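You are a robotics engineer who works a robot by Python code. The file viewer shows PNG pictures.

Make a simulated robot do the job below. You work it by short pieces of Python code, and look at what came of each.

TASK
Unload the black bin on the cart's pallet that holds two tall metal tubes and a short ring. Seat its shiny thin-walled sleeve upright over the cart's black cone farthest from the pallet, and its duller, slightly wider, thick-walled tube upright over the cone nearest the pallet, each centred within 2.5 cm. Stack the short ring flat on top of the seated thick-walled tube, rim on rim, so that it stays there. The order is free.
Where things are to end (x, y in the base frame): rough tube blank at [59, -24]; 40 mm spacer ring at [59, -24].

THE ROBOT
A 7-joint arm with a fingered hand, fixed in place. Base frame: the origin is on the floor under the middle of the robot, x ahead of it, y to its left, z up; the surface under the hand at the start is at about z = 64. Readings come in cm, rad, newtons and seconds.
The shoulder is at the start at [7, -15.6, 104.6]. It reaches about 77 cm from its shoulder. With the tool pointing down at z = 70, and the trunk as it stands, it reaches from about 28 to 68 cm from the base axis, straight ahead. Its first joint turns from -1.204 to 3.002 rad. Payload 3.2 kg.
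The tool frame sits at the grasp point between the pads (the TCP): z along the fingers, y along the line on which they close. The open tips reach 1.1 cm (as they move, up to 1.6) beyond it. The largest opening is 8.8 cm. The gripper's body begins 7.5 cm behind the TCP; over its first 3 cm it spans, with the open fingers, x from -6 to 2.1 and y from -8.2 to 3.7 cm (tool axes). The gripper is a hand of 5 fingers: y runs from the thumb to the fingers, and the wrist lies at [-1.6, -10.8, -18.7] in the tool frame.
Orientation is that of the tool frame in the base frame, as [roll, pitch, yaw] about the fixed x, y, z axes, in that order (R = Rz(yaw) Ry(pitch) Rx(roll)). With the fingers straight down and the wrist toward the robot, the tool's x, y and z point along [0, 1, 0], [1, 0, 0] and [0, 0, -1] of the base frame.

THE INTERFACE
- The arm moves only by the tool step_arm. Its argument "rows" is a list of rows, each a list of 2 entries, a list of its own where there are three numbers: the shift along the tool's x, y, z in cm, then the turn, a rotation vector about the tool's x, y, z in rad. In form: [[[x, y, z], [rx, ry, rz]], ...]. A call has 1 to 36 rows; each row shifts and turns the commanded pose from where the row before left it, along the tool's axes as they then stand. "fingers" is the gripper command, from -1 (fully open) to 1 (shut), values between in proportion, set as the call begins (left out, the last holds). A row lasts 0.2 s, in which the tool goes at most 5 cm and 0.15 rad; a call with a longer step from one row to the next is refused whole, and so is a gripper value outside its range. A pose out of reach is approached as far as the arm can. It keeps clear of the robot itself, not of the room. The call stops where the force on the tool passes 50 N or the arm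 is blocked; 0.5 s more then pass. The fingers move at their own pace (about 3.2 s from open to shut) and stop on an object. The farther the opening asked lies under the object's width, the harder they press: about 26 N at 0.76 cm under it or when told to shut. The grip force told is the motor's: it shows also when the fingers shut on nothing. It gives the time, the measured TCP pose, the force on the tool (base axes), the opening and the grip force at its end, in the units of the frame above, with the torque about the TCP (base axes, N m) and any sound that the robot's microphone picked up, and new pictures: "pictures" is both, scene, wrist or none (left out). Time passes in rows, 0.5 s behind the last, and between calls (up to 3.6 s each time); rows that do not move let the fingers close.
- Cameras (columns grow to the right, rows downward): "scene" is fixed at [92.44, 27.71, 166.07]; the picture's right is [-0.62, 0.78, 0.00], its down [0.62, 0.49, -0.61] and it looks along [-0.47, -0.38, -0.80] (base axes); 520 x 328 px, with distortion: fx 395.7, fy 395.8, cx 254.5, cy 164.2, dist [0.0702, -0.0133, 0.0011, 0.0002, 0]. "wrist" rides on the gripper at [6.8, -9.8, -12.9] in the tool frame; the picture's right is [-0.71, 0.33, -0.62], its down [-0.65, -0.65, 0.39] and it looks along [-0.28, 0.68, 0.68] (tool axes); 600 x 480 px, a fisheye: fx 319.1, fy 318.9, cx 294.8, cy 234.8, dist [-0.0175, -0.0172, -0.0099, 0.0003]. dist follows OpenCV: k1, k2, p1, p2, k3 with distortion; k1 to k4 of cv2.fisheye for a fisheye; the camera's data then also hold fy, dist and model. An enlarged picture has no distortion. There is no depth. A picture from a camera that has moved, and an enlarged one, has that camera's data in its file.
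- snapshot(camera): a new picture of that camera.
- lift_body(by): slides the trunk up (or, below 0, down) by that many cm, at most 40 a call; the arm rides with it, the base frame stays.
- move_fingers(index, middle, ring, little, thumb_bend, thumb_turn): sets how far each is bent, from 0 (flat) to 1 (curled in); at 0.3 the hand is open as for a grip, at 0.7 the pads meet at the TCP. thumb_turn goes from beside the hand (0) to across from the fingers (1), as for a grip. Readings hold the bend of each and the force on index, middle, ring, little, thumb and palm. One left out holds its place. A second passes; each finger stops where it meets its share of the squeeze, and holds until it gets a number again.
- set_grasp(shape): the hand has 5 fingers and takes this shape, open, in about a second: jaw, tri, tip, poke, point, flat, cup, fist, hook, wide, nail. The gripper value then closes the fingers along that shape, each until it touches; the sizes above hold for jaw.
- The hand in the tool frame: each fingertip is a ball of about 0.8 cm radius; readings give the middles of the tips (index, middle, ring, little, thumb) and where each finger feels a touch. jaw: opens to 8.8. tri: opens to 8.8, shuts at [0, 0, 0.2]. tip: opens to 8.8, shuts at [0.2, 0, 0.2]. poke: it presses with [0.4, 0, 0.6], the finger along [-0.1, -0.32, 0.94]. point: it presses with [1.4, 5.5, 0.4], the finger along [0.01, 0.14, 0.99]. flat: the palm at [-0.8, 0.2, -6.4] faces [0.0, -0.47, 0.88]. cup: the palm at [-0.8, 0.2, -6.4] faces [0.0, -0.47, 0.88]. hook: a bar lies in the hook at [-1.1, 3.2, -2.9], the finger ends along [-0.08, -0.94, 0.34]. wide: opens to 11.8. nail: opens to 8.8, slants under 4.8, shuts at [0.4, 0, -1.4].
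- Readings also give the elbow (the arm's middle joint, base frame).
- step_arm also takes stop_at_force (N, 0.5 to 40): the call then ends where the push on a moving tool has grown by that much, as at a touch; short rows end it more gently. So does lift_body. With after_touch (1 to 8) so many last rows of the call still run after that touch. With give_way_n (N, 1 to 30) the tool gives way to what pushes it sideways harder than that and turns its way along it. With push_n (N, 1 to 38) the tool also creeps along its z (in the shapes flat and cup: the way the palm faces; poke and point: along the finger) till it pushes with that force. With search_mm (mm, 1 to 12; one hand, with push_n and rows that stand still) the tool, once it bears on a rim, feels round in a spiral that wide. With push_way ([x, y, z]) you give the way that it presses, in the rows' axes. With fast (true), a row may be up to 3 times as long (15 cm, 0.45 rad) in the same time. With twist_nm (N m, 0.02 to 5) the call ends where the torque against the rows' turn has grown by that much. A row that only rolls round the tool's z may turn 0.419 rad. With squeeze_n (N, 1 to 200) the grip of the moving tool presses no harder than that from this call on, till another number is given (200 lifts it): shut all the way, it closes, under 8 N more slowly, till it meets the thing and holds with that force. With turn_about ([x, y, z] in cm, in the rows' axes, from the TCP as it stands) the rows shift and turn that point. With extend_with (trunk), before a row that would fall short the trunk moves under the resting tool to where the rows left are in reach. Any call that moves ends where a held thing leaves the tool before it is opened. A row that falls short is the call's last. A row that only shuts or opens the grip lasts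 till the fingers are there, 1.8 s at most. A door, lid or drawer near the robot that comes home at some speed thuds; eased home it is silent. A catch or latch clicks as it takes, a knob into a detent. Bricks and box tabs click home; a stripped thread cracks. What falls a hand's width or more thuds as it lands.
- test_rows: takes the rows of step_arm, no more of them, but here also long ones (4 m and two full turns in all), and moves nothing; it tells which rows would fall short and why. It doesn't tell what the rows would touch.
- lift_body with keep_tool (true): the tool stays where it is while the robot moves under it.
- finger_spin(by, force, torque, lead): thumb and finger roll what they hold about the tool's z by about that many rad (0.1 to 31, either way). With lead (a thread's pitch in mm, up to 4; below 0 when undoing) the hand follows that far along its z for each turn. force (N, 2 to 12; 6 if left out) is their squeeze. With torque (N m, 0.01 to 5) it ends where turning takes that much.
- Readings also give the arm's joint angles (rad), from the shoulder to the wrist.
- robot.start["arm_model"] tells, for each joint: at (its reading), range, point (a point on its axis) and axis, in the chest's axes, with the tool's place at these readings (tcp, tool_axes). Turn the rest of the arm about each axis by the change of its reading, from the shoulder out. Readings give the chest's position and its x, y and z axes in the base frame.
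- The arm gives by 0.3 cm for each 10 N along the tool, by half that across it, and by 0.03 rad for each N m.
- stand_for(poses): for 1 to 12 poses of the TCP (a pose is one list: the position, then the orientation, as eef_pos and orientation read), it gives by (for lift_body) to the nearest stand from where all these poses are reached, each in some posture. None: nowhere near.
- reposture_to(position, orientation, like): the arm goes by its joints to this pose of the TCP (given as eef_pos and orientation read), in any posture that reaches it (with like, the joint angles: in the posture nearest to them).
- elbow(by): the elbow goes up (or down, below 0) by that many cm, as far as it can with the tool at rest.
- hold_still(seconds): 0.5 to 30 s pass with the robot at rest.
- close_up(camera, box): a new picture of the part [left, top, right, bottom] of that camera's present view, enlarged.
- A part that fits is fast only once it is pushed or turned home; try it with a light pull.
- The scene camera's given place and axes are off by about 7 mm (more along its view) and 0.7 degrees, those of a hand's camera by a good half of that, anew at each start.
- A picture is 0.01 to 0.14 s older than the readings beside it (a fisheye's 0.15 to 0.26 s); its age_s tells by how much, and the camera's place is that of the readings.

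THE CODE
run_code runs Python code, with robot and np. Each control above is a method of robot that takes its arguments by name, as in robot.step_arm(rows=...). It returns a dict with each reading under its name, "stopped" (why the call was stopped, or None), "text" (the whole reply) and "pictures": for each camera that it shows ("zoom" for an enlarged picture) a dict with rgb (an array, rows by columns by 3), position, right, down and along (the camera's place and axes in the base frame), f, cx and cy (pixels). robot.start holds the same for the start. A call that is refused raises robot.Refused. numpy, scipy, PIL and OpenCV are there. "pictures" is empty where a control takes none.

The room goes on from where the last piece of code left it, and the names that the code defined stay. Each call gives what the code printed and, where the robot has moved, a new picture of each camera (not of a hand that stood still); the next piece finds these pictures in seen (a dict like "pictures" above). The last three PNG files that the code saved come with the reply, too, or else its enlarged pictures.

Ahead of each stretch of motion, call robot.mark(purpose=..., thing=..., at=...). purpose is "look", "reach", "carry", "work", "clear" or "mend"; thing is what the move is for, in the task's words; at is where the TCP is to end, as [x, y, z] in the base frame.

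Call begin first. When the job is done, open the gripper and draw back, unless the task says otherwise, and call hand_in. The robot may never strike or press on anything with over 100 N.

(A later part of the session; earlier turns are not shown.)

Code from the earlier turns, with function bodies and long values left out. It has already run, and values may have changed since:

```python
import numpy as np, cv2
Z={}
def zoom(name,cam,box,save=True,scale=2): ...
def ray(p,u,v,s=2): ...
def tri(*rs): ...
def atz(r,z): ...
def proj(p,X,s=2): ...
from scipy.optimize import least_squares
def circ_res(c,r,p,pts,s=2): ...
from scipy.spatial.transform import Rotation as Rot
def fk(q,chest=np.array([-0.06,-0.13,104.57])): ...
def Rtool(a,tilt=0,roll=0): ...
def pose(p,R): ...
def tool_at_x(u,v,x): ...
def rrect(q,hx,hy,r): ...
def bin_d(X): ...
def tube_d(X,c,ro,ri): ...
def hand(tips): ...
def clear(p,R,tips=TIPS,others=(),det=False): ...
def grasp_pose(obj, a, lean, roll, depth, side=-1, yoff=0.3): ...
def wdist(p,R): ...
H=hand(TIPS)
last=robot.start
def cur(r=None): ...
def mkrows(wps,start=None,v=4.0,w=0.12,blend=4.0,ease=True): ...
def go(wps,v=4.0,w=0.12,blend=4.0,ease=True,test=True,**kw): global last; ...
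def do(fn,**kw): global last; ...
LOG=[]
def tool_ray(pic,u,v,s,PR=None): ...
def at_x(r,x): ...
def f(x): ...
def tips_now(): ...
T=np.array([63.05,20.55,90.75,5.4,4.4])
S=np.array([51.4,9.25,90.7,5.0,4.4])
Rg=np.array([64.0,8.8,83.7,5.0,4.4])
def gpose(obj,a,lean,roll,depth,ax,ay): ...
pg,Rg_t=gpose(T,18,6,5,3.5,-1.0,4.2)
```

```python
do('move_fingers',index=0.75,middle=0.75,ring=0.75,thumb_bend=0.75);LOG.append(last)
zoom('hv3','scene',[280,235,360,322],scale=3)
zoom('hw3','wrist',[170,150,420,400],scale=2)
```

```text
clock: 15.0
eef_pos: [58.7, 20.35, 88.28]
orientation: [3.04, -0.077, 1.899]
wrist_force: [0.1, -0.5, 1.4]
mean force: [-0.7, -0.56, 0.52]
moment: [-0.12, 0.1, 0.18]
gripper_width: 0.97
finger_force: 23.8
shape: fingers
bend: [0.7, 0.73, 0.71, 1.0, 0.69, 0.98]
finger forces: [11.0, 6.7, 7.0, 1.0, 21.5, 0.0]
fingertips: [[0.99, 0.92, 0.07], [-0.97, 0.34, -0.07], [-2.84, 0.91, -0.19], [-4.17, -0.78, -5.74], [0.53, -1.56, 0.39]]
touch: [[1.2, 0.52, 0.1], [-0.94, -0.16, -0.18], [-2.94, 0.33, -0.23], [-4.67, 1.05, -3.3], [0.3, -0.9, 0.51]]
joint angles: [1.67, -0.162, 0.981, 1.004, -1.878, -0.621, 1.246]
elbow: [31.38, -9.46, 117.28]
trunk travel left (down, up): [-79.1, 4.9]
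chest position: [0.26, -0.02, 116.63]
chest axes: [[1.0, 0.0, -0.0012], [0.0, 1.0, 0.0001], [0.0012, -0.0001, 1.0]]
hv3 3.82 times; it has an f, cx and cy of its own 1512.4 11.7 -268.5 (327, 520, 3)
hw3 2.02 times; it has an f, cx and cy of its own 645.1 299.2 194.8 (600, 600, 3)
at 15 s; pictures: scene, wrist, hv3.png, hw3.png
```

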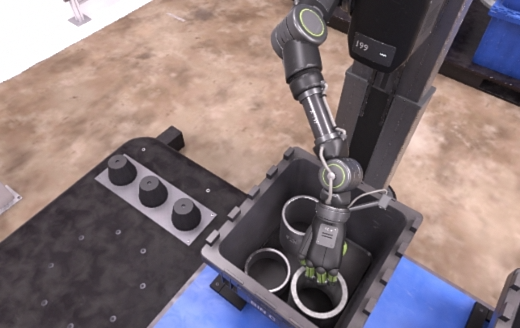

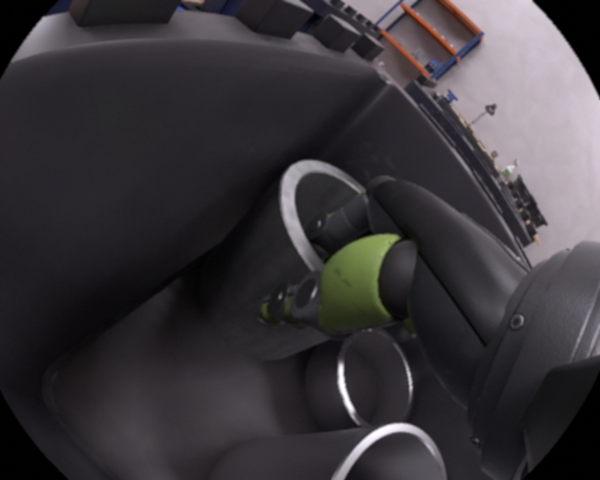

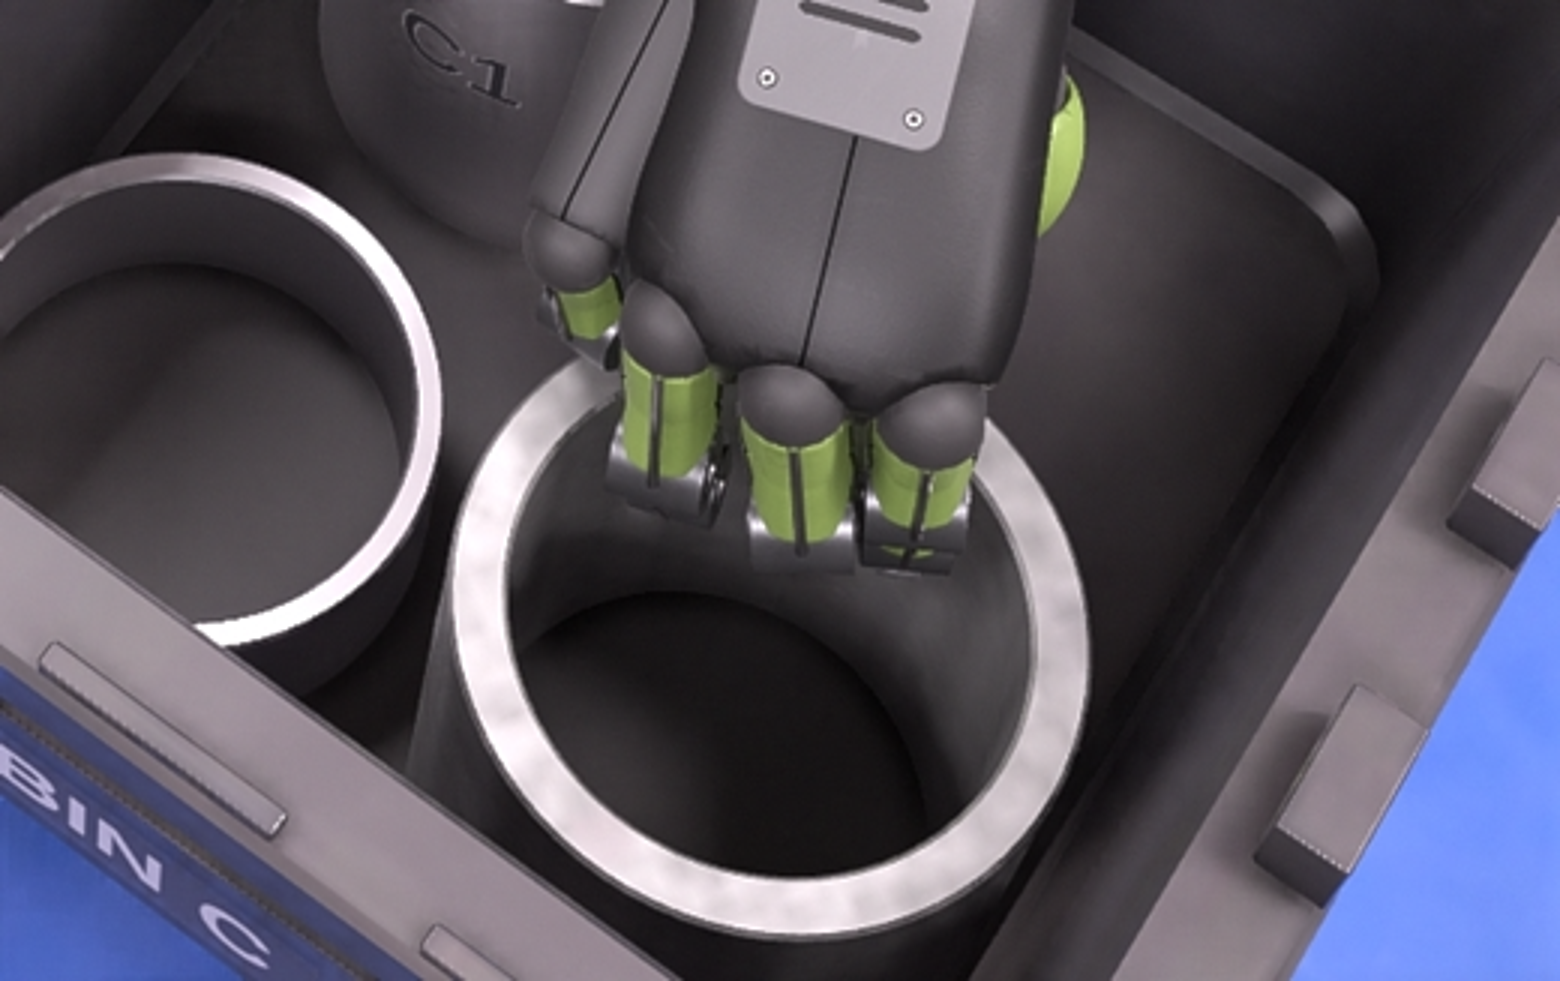

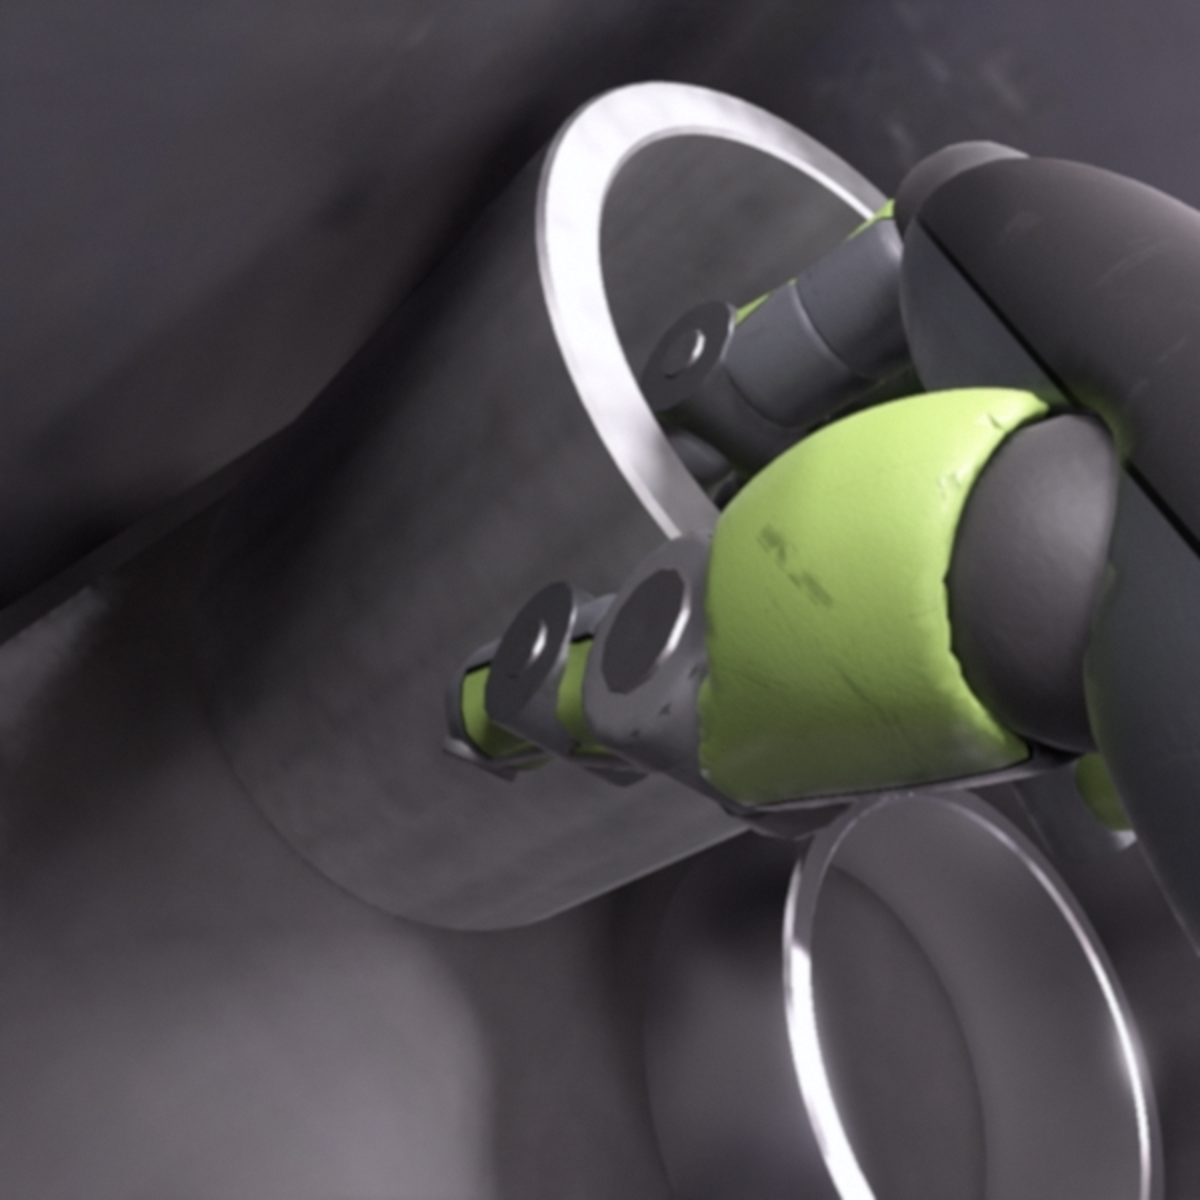

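```python
robot.mark(purpose='carry',thing='thick-walled tube',at=[55.1,-23.0,72.5])
pG,RG=cur()
rows=mkrows([(pG+[0,0,2.5],RG)],v=0.6)+[[[0,0,0],[0,0,0]]]*2
do('step_arm',rows=rows);LOG.append(last)
zoom('hv3','scene',[280,235,360,328],scale=3)
zoom('hw3','wrist',[170,150,420,400],scale=2)
```

```text
clock: 17.0
eef_pos: [58.63, 20.38, 90.85]
orientation: [3.038, -0.085, 1.893]
wrist_force: [-0.2, 0.5, -8.7]
mean force: [0.09, 0.14, -8.9]
moment: [0.0, 0.4, 0.0]
gripper_width: 1.06
finger_force: 22.9
shape: fingers
bend: [0.7, 0.74, 0.72, 1.0, 0.69, 0.96]
finger forces: [14.5, 7.7, 2.2, 0.0, 21.9, 0.0]
fingertips: [[0.88, 1.0, 0.05], [-1.12, 0.22, -0.15], [-2.83, 0.44, -0.22], [-4.17, -0.78, -5.74], [0.67, -1.51, 0.43]]
touch: [[1.4, 1.15, -1.81], [-1.1, -0.27, -0.25], [-3.01, -0.11, -0.41], -, [0.47, -0.98, 0.45]]
joint angles: [1.74, -0.133, 1.0, 1.068, -1.845, -0.651, 1.25]
elbow: [31.39, -9.96, 119.31]
joints allow a turn about the tool's z of: [0.524, -0.349]
trunk travel left (down, up): [-79.1, 4.9]
chest position: [0.29, 0.01, 116.64]
chest axes: [[1.0, 0.0, -0.0026], [0.0, 1.0, -0.0004], [0.0026, 0.0004, 1.0]]
hv3 3.58 times; it has an f, cx and cy of its own 1416.7 27.4 -251.5 (327, 520, 3)
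hw3 2.02 times; it has an f, cx and cy of its own 645.1 299.2 194.8 (600, 600, 3)
at 17 s; pictures: scene, wrist, hv3.png, hw3.png
```

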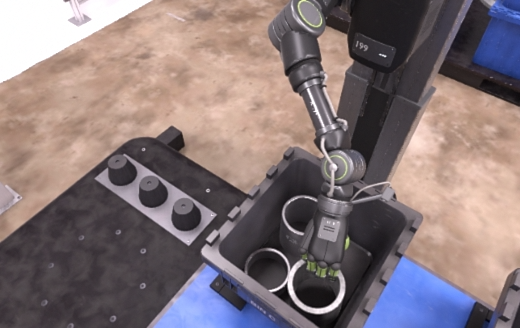

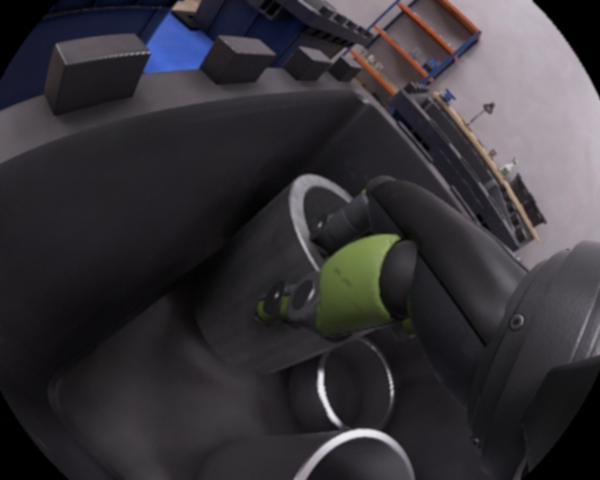

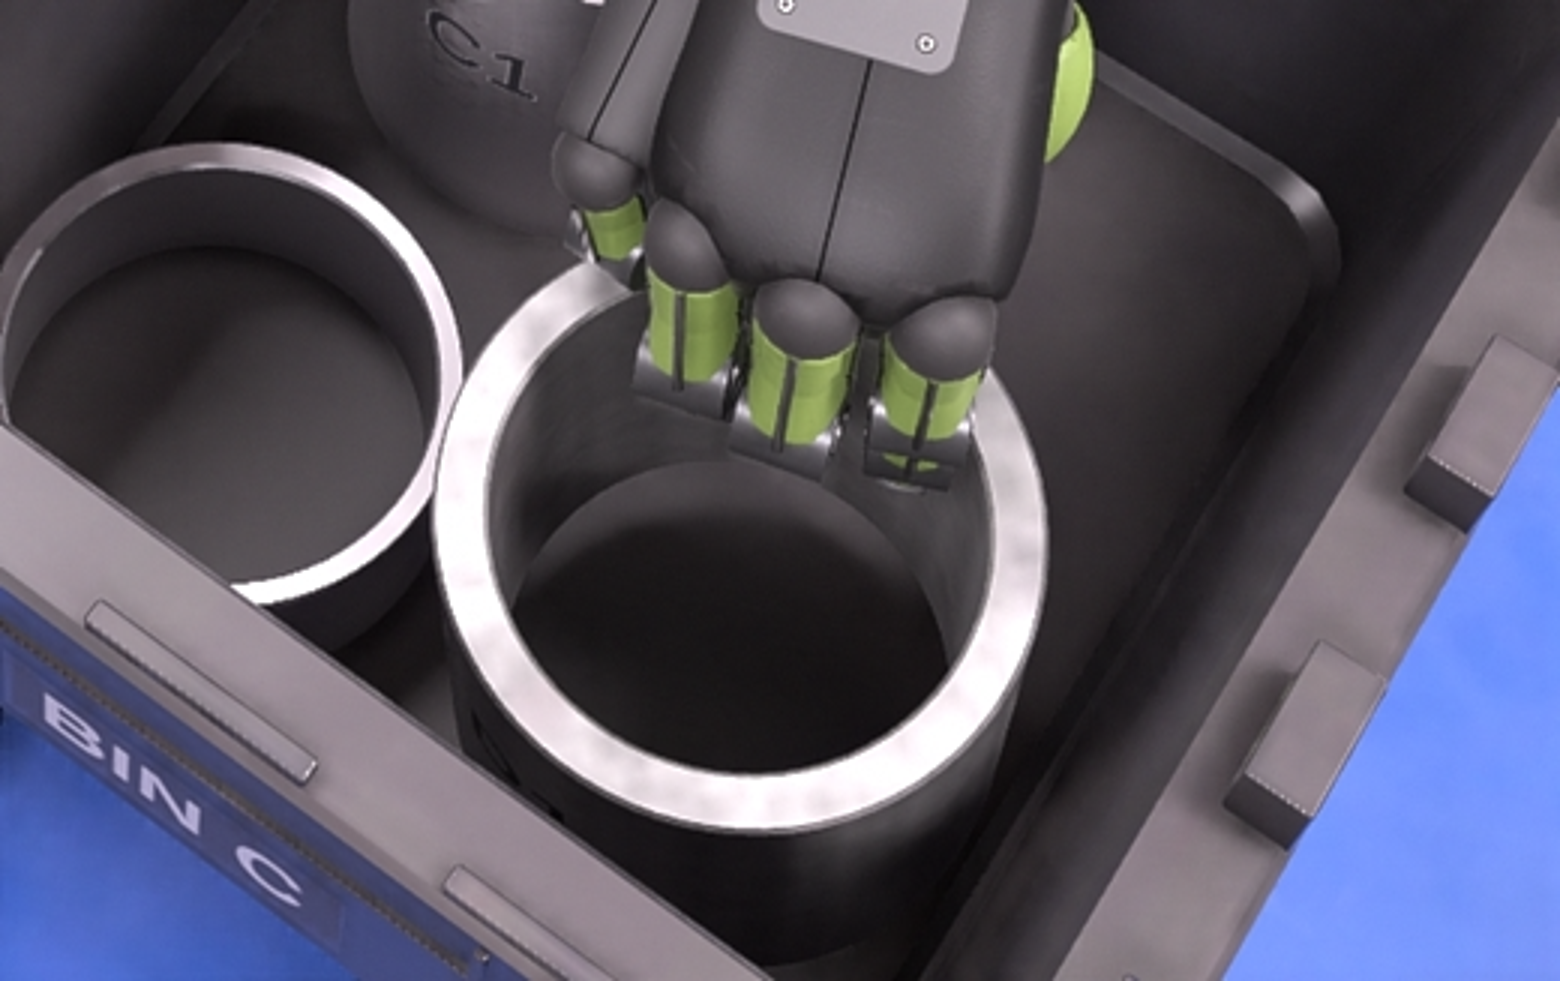

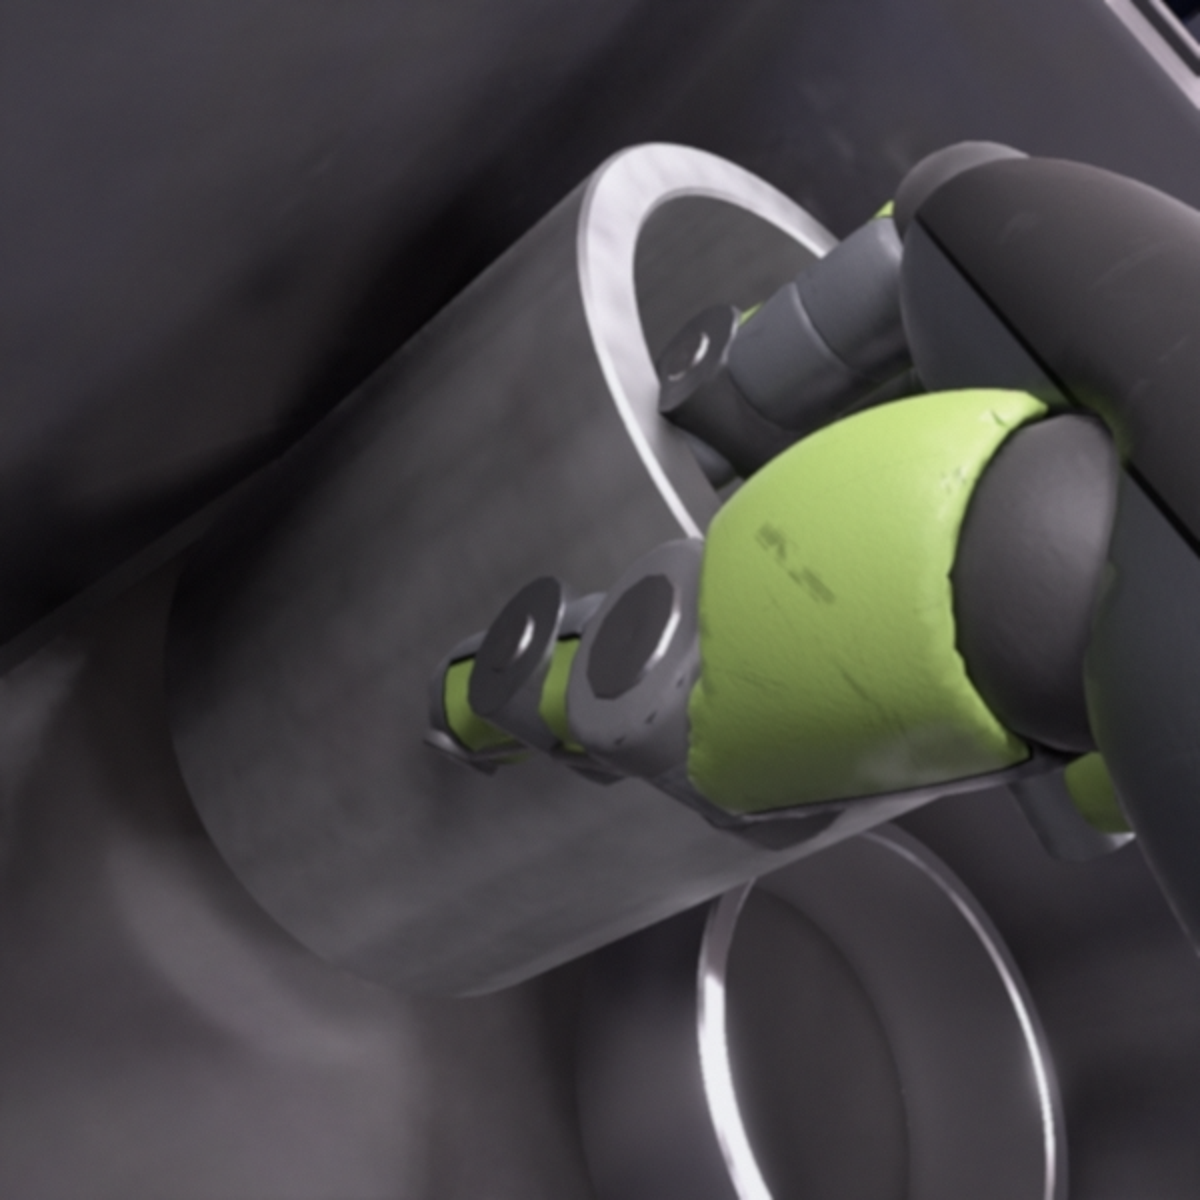

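```python
def axis_of(x): 
    n=np.array([x[3],x[4],1.0]);return n/np.linalg.norm(n)
def circle3(c,n,r,N=721):
    u=np.cross(n,[0,1,0]);u/=np.linalg.norm(u);v=np.cross(n,u);th=np.linspace(0,2*np.pi,N)
    return c+r*(np.outer(np.cos(th),u)+np.outer(np.sin(th),v))
def res3(c,n,r,p,pts,s):
    U=proj(p,circle3(c,n,r),s);out=[]
    for q in np.array(pts,float):
        i=min(np.linalg.norm(U-q,axis=1).argmin(),len(U)-2);t=U[i+1]-U[i];t/=np.linalg.norm(t)
        out.append((q-U[i])@[t[1],-t[0]])
    return np.array(out)*np.linalg.norm(c-p['position'])/p['f']/s
def fit(obs,x0,verbose=True):
    # obs: (pic,scale,radius,depth below top,points)
    def f(x):
        n=axis_of(x);return np.concatenate([res3(x[:3]-n*d,n,r,Z[p],pts,s) for p,s,r,d,pts in obs])
    q=least_squares(f,x0,loss='soft_l1',f_scale=0.05);x=q.x
    if verbose: print('top',x[:3],'tilt deg (toward x,y)',np.degrees(np.arctan(x[3:5])),'rms',np.sqrt(np.mean(q.fun**2)).round(3))
    return x
ow=[('hw3',2,5.4,0,[(655,142),(610,158),(583,205),(578,265),(595,345),(630,425),(675,500),(720,162),(780,205),(825,248)]),
('hw3',2,4.4,0,[(695,190),(655,205),(635,255),(638,320),(655,380),(750,207),(800,243)]),
('hw3',2,5.4,11,[(166,640),(172,735),(210,840),(280,925),(370,980),(450,996)])]
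os_=[('hv3',3,5.4,0,[(560,280),(480,355),(433,500),(470,650),(580,775),(750,832),(900,795),(1010,685),(1048,550),(1025,425)]),
('hv3',3,4.4,0,[(610,308),(530,380),(489,500),(520,630),(620,735),(755,773),(880,740),(965,650),(994,545),(980,450)]),
('hv3',3,4.4,11,[(520,585),(560,525),(620,480),(700,460),(850,500),(910,560),(942,640)])]
xw=fit(ow,[64,20,93,0.1,0]);xs=fit(os_,xw);xb=fit(ow+os_,xw)
P_,R_=cur()
for x in (xw,xs,xb): print('in hand',R_.T@(x[:3]-P_),R_.T@axis_of(x),'bottom',x[:3]-11*axis_of(x))
```

```text
top [63.79 19.91 92.49] tilt deg (toward x,y) [ 7.75 -1.61] rms 0.042
top [63.33 19.52 92.22] tilt deg (toward x,y) [ 7.16 -1.98] rms 0.039
top [63.48 19.63 92.68] tilt deg (toward x,y) [ 6.74 -1.82] rms 0.117
in hand [-1.94  4.91 -1.31] [ 0.02  0.22 -0.98] bottom [62.31 20.21 81.59]
in hand [-2.18  4.32 -1.12] [ 0.01  0.21 -0.98] bottom [61.96 19.9  81.31]
in hand [-2.09  4.55 -1.56] [ 0.02  0.2  -0.98] bottom [62.19 19.97 81.77]
at 17 s; pictures: none, as the robot has not moved
```

```python
def inhand(x):
    P_,R_=cur();return R_.T@(x[:3]-P_),R_.T@axis_of(x)
def place_pose(ih,top,a):
    c,n=ih
    zz=-n;yy=np.array([0,1.,0])-zz*zz[1];yy/=np.linalg.norm(yy);xx=np.cross(yy,zz)
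    R=Rtool(a)@np.stack([xx,yy,zz],1).T
    return np.array(top)-R@c,R
ihT=inhand(xw)
CN=np.array([59.35,-23.9]);CF=np.array([60.6,-50.15]);PL=64.1
ph,Rh=place_pose(ihT,[*CN,73.5+11],0)
P_,R_=cur()
Rmid=Rot.from_rotvec([0,0,np.radians(-16)]).as_matrix()@R_
wps=[(np.array([57.6,19.6,113]),R_),(np.array([ph[0],ph[1]+2,113]),Rmid),(ph,Rh)]
rows=mkrows(wps,v=3.0,w=0.08,blend=6);print(len(rows),ph)
t=robot.test_rows(rows=rows);print(t['text'])
def simrows(rows,start=None):
    p,R=start or cur();out=[]
    for d,w in rows:
        p=p+R@np.array(d);R=R@Rot.from_rotvec(w).as_matrix();out.append((p,R))
    return out
def objclear(rows,ih,ro,h,others=()):
    o=[]
    for p,R in simrows(rows):
        c=p+R@ih[0];n=R@ih[1];X=np.vstack([circle3(c-n*d,n,ro,37) for d in np.linspace(0,h,6)])
        d=bin_d(X)
        for ob in others: d=np.minimum(d,tube_d(X,ob[:3],ob[3],ob[4]))
        o.append(d.min())
    return np.array(o)
print(objclear(rows,ihT,5.4,11,[S,Rg]));print(np.array([clear(p,R,H)[0] for p,R in simrows(rows)]))
```

```text
33 [ 54.84 -21.94  82.17]
every row is in reach
fingertips at the last pose, as now bent (base frame): [[55.8, -21.2, 82.4], [55.0, -23.2, 82.4], [55.3, -24.9, 82.6], [52.8, -26.4, 87.5], [53.5, -21.4, 81.5]]
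[ 0.47  0.7   1.04  1.37  1.71  2.04  3.08  5.01  6.67  7.34  6.93  4.98
  4.13  4.    4.04  4.3   4.87  6.24  8.45 11.   13.03 14.38 15.17 15.57
 15.84 16.11 16.38 16.65 16.92 17.19 17.46 17.65 17.75]
[ 2.71  2.97  4.33  5.08  6.79  8.83 11.23 13.52 15.6  17.56 16.27 14.64
 13.42 12.74 12.61 12.85 13.66 14.98 16.65 18.49 19.82 20.36 20.13 19.26
 18.56 17.37 15.32 13.65 12.49 11.99 11.93 11.98 12.  ]
at 17 s; pictures: scene, wrist
```

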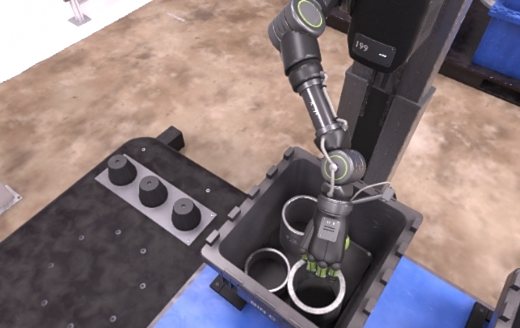

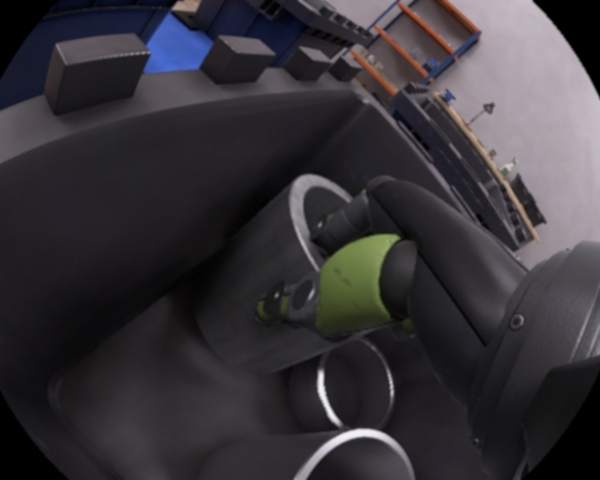

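```python
wps[-1]=(ph+[0,0,1.0],Rh)
go(wps,v=3.0,w=0.08,blend=6);LOG.append(last)
zoom('hv3','scene',[130,130,245,245],scale=3)
zoom('hw3','wrist',[150,150,420,420],scale=2)
```

```text
33 rows
clock: 24.6
eef_pos: [54.93, -22.17, 83.21]
orientation: [2.92, -0.015, 1.574]
wrist_force: [0.0, -0.2, -8.3]
moment: [0.15, 0.36, -0.01]
gripper_width: 1.08
finger_force: 23.3
shape: fingers
bend: [0.7, 0.74, 0.73, 1.0, 0.69, 0.95]
finger forces: [14.5, 6.9, 3.0, 0.0, 22.4, 0.0]
fingertips: [[0.87, 0.94, 0.11], [-1.0, 0.08, -0.26], [-2.78, 0.26, -0.33], [-4.17, -0.78, -5.74], [0.72, -1.53, 0.35]]
touch: [[1.37, 1.18, -1.78], [-1.02, -0.41, -0.37], [-2.98, -0.39, -0.54], -, [0.6, -1.06, 0.49]]
joint angles: [1.642, 1.171, 0.92, 1.824, -2.84, -0.55, 1.562]
elbow: [18.65, -37.64, 115.91]
joints allow a turn about the tool's z of: [2.618, -2.269]
trunk travel left (down, up): [-79.1, 4.9]
chest position: [0.25, -0.17, 116.7]
chest axes: [[1.0, 0.0, -0.0021], [0.0, 1.0, 0.0022], [0.0021, -0.0022, 1.0]]
hv3 2.86 times; it has an f, cx and cy of its own 1129.8 450.0 97.4 (327, 520, 3)
hw3 1.78 times; it has an f, cx and cy of its own 568.6 325.8 175.3 (600, 600, 3)
at 25 s; pictures: scene, wrist, hv3.png, hw3.png
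```

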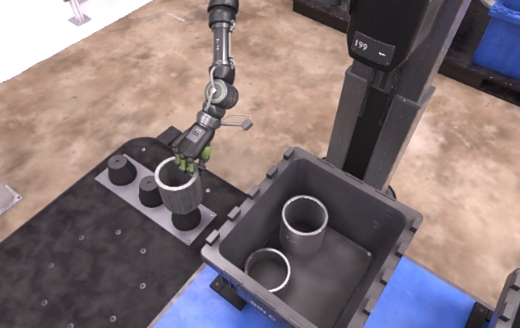

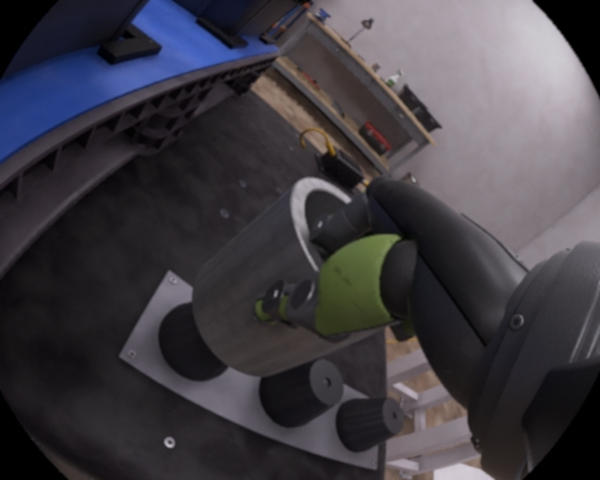

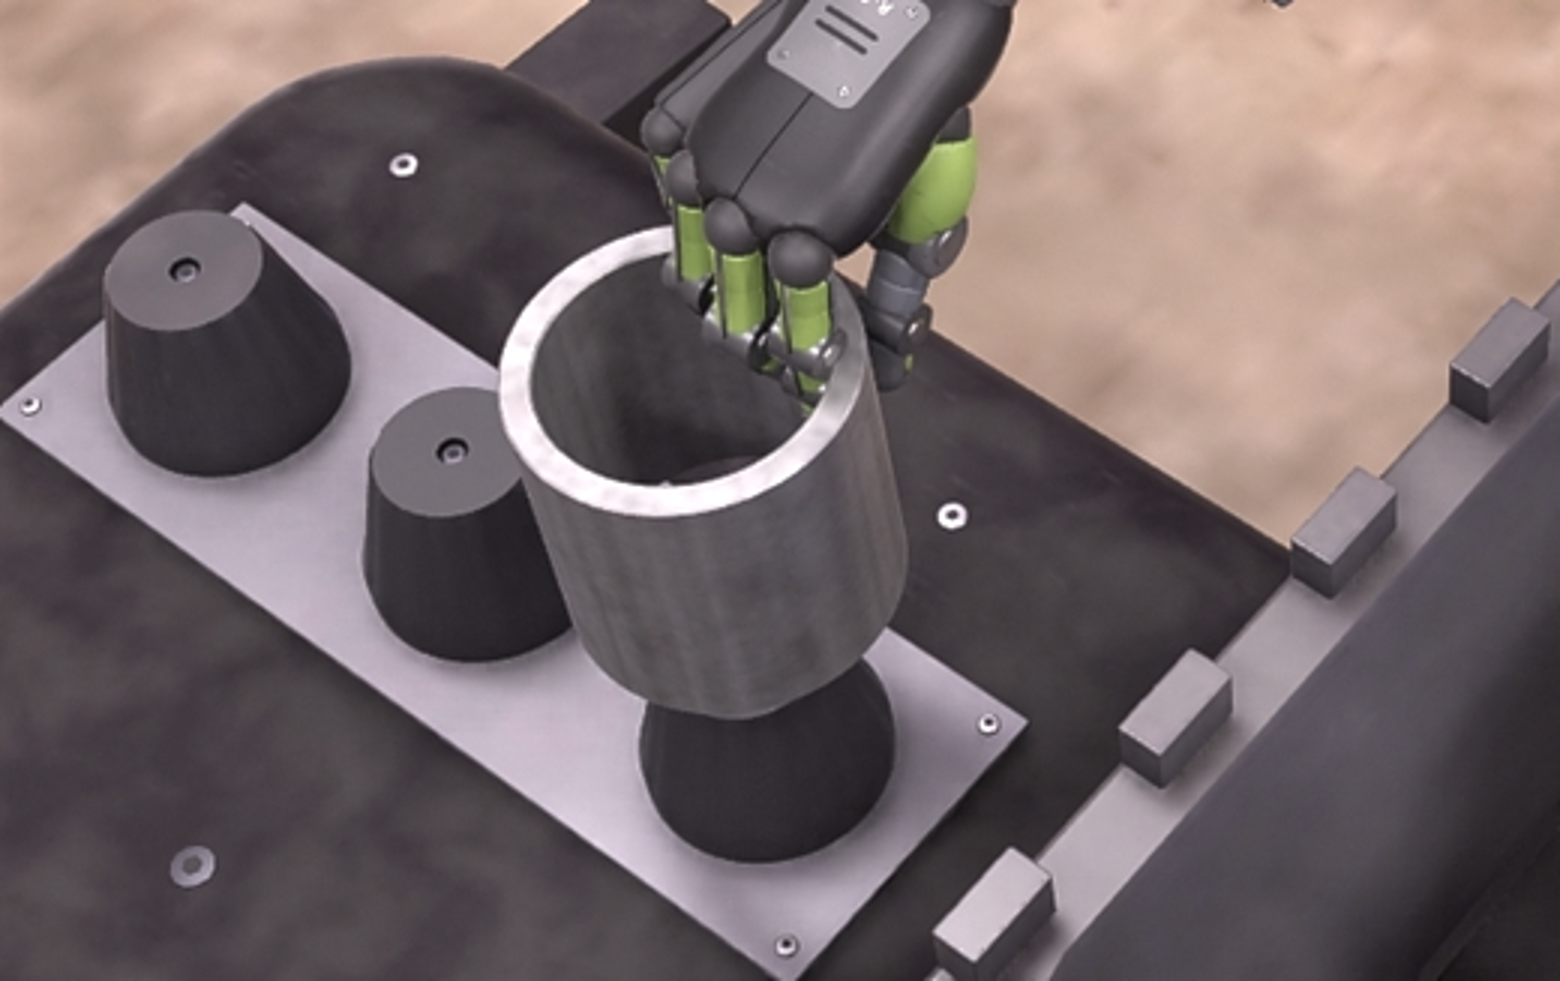

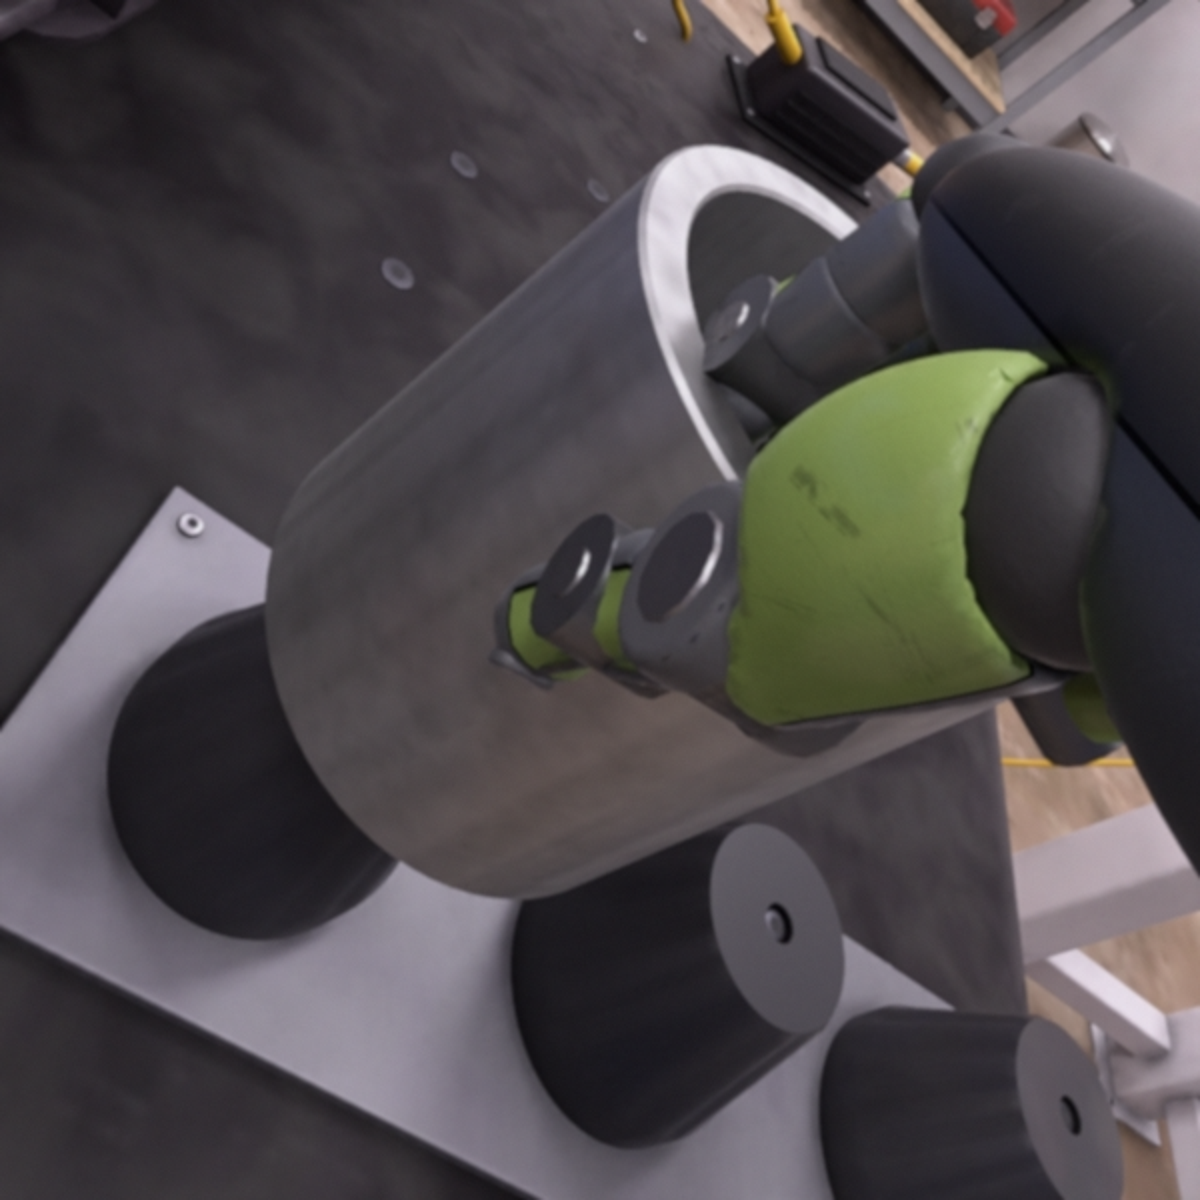

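```python
ow=[('hw3',2,5.4,0,[(705,144),(665,158),(643,200),(638,250),(652,320),(682,395),(722,470),(765,160),(820,193),(855,222)]),
('hw3',2,4.4,0,[(740,187),(705,200),(688,245),(692,305),(790,203),(835,233)]),
('hw3',2,5.4,11,[(283,517),(266,600),(280,700),(330,795),(400,862),(480,896)])]
os_=[('hv3',3,5.4,0,[(660,227),(580,258),(520,320),(499,390),(530,468),(600,510),(680,516),(780,483),(845,420),(868,350),(850,290)]),
('hv3',3,4.4,0,[(660,255),(595,280),(545,335),(531,385),(560,450),(620,480),(690,483),(770,452),(815,408)]),
('hv3',3,5.4,11,[(600,668),(660,707),(730,718),(810,695),(870,647),(905,575)])]
xw=fit(ow,[59.4,-24,85.5,0,0]);xs=fit(os_,xw);xb=fit(ow+os_,xw)
for x in (xw,xs,xb): print(inhand(x),'bottom',x[:3]-11*axis_of(x))
cb=[(160,652),(120,712),(108,780),(130,865),(185,922),(255,940),(320,925)]
q=least_squares(lambda x:res3(x[:3],np.array([0,0,1.]),4.33,Z['hw3'],cb,2),[59.4,-24,64.1]);print('cone base by wrist',q.x,q.fun)
q=least_squares(lambda x:res3(np.array([x[0],x[1],64.15]),np.array([0,0,1.]),x[2],Z['hw3'],cb,2),[59.4,-24,4.3]);print('cone base by wrist',q.x,q.fun)
print(tri(ray(Z['hw3'],778,922),ray(Z['hv3'],452,451,3)),tri(ray(Z['hw3'],1071,1114),ray(Z['hv3'],184,269,3)),tri(ray(Z['hw3'],191,523),ray(Z['hv3'],786,945,3)))
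```

```text
top [ 58.93 -24.11  85.65] tilt deg (toward x,y) [-0.3  -0.48] rms 0.014
top [ 58.49 -24.43  85.22] tilt deg (toward x,y) [-0.36 -0.84] rms 0.042
top [ 58.72 -24.08  85.78] tilt deg (toward x,y) [-0.72 -0.43] rms 0.059
(array([-1.92,  4.44, -1.53]), array([ 0.01,  0.21, -0.98])) bottom [ 58.99 -24.02  74.65]
(array([-2.24,  3.91, -1.21]), array([ 0.  ,  0.21, -0.98])) bottom [ 58.56 -24.27  74.22]
(array([-1.88,  4.26, -1.7 ]), array([ 0.01,  0.21, -0.98])) bottom [ 58.85 -24.    74.78]
cone base by wrist [ 59.7  -23.89  64.09] [-0.06  0.05  0.06 -0.03 -0.06  0.02  0.03]
cone base by wrist [ 59.67 -23.88   4.32] [-0.06  0.05  0.06 -0.02 -0.06  0.02  0.03]
(array([ 60.11, -36.87,  71.34]), [np.float64(0.033437061662793), np.float64(0.033437061662784436)]) (array([ 60.73, -49.99,  71.5 ]), [np.float64(0.04287338225573388), np.float64(0.04287338225572611)]) (array([ 64.42, -18.18,  64.56]), [np.float64(0.03195941498165749), np.float64(0.03195941498164056)])
at 25 s; pictures: none, as the robot has not moved
```

```python
P_,R_=cur()
d=np.array([0.7,0.17,0])
robot.mark(purpose='carry',thing='thick-walled tube',at=[float(v) for v in P_+d+[0,0,-10.5]])
go([(P_+d+[0,0,-3],R_),(P_+d+[0,0,-11.2],R_)],v=0.5,blend=1.5,ease=False,stop_at_force=7);LOG.append(last)
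zoom('hv3','scene',[130,130,245,245],scale=3)
zoom('hw3','wrist',[150,150,420,420],scale=2)
```

```text
23 rows
clock: 30.0
eef_pos: [55.61, -21.96, 72.78]
orientation: [2.924, -0.015, 1.576]
wrist_force: [-0.1, 1.0, -6.4]
moment: [0.1, 0.32, 0.08]
gripper_width: 1.05
finger_force: 22.9
shape: fingers
bend: [0.7, 0.74, 0.73, 1.0, 0.69, 0.95]
finger forces: [13.3, 7.4, 3.3, 0.1, 22.4, 0.0]
fingertips: [[0.87, 0.94, 0.11], [-1.0, 0.08, -0.26], [-2.77, 0.25, -0.35], [-4.17, -0.78, -5.74], [0.72, -1.53, 0.35]]
touch: [[1.4, 1.1, -1.71], [-0.97, -0.4, -0.36], [-3.01, -0.33, -0.52], -, [0.56, -1.06, 0.51]]
joint angles: [0.208, 0.757, 2.571, 1.473, -2.866, -0.527, 0.675]
elbow: [13.39, -31.6, 98.5]
joints allow a turn about the tool's z of: [0.0, -0.349]
trunk travel left (down, up): [-79.2, 4.8]
chest position: [0.11, -0.12, 116.47]
chest axes: [[1.0, 0.0001, -0.0015], [0.0, 1.0, 0.0016], [0.0015, -0.0016, 1.0]]
stopped in row 23: the force on the tool changed by as much as was asked; the commanded pose now lies on the row's line, as far along as the tool got
hv3 2.86 times; it has an f, cx and cy of its own 1129.8 450.0 97.4 (327, 520, 3)
hw3 1.78 times; it has an f, cx and cy of its own 568.6 325.8 175.3 (600, 600, 3)
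at 30 s; pictures: scene, wrist, hv3.png, hw3.png
```

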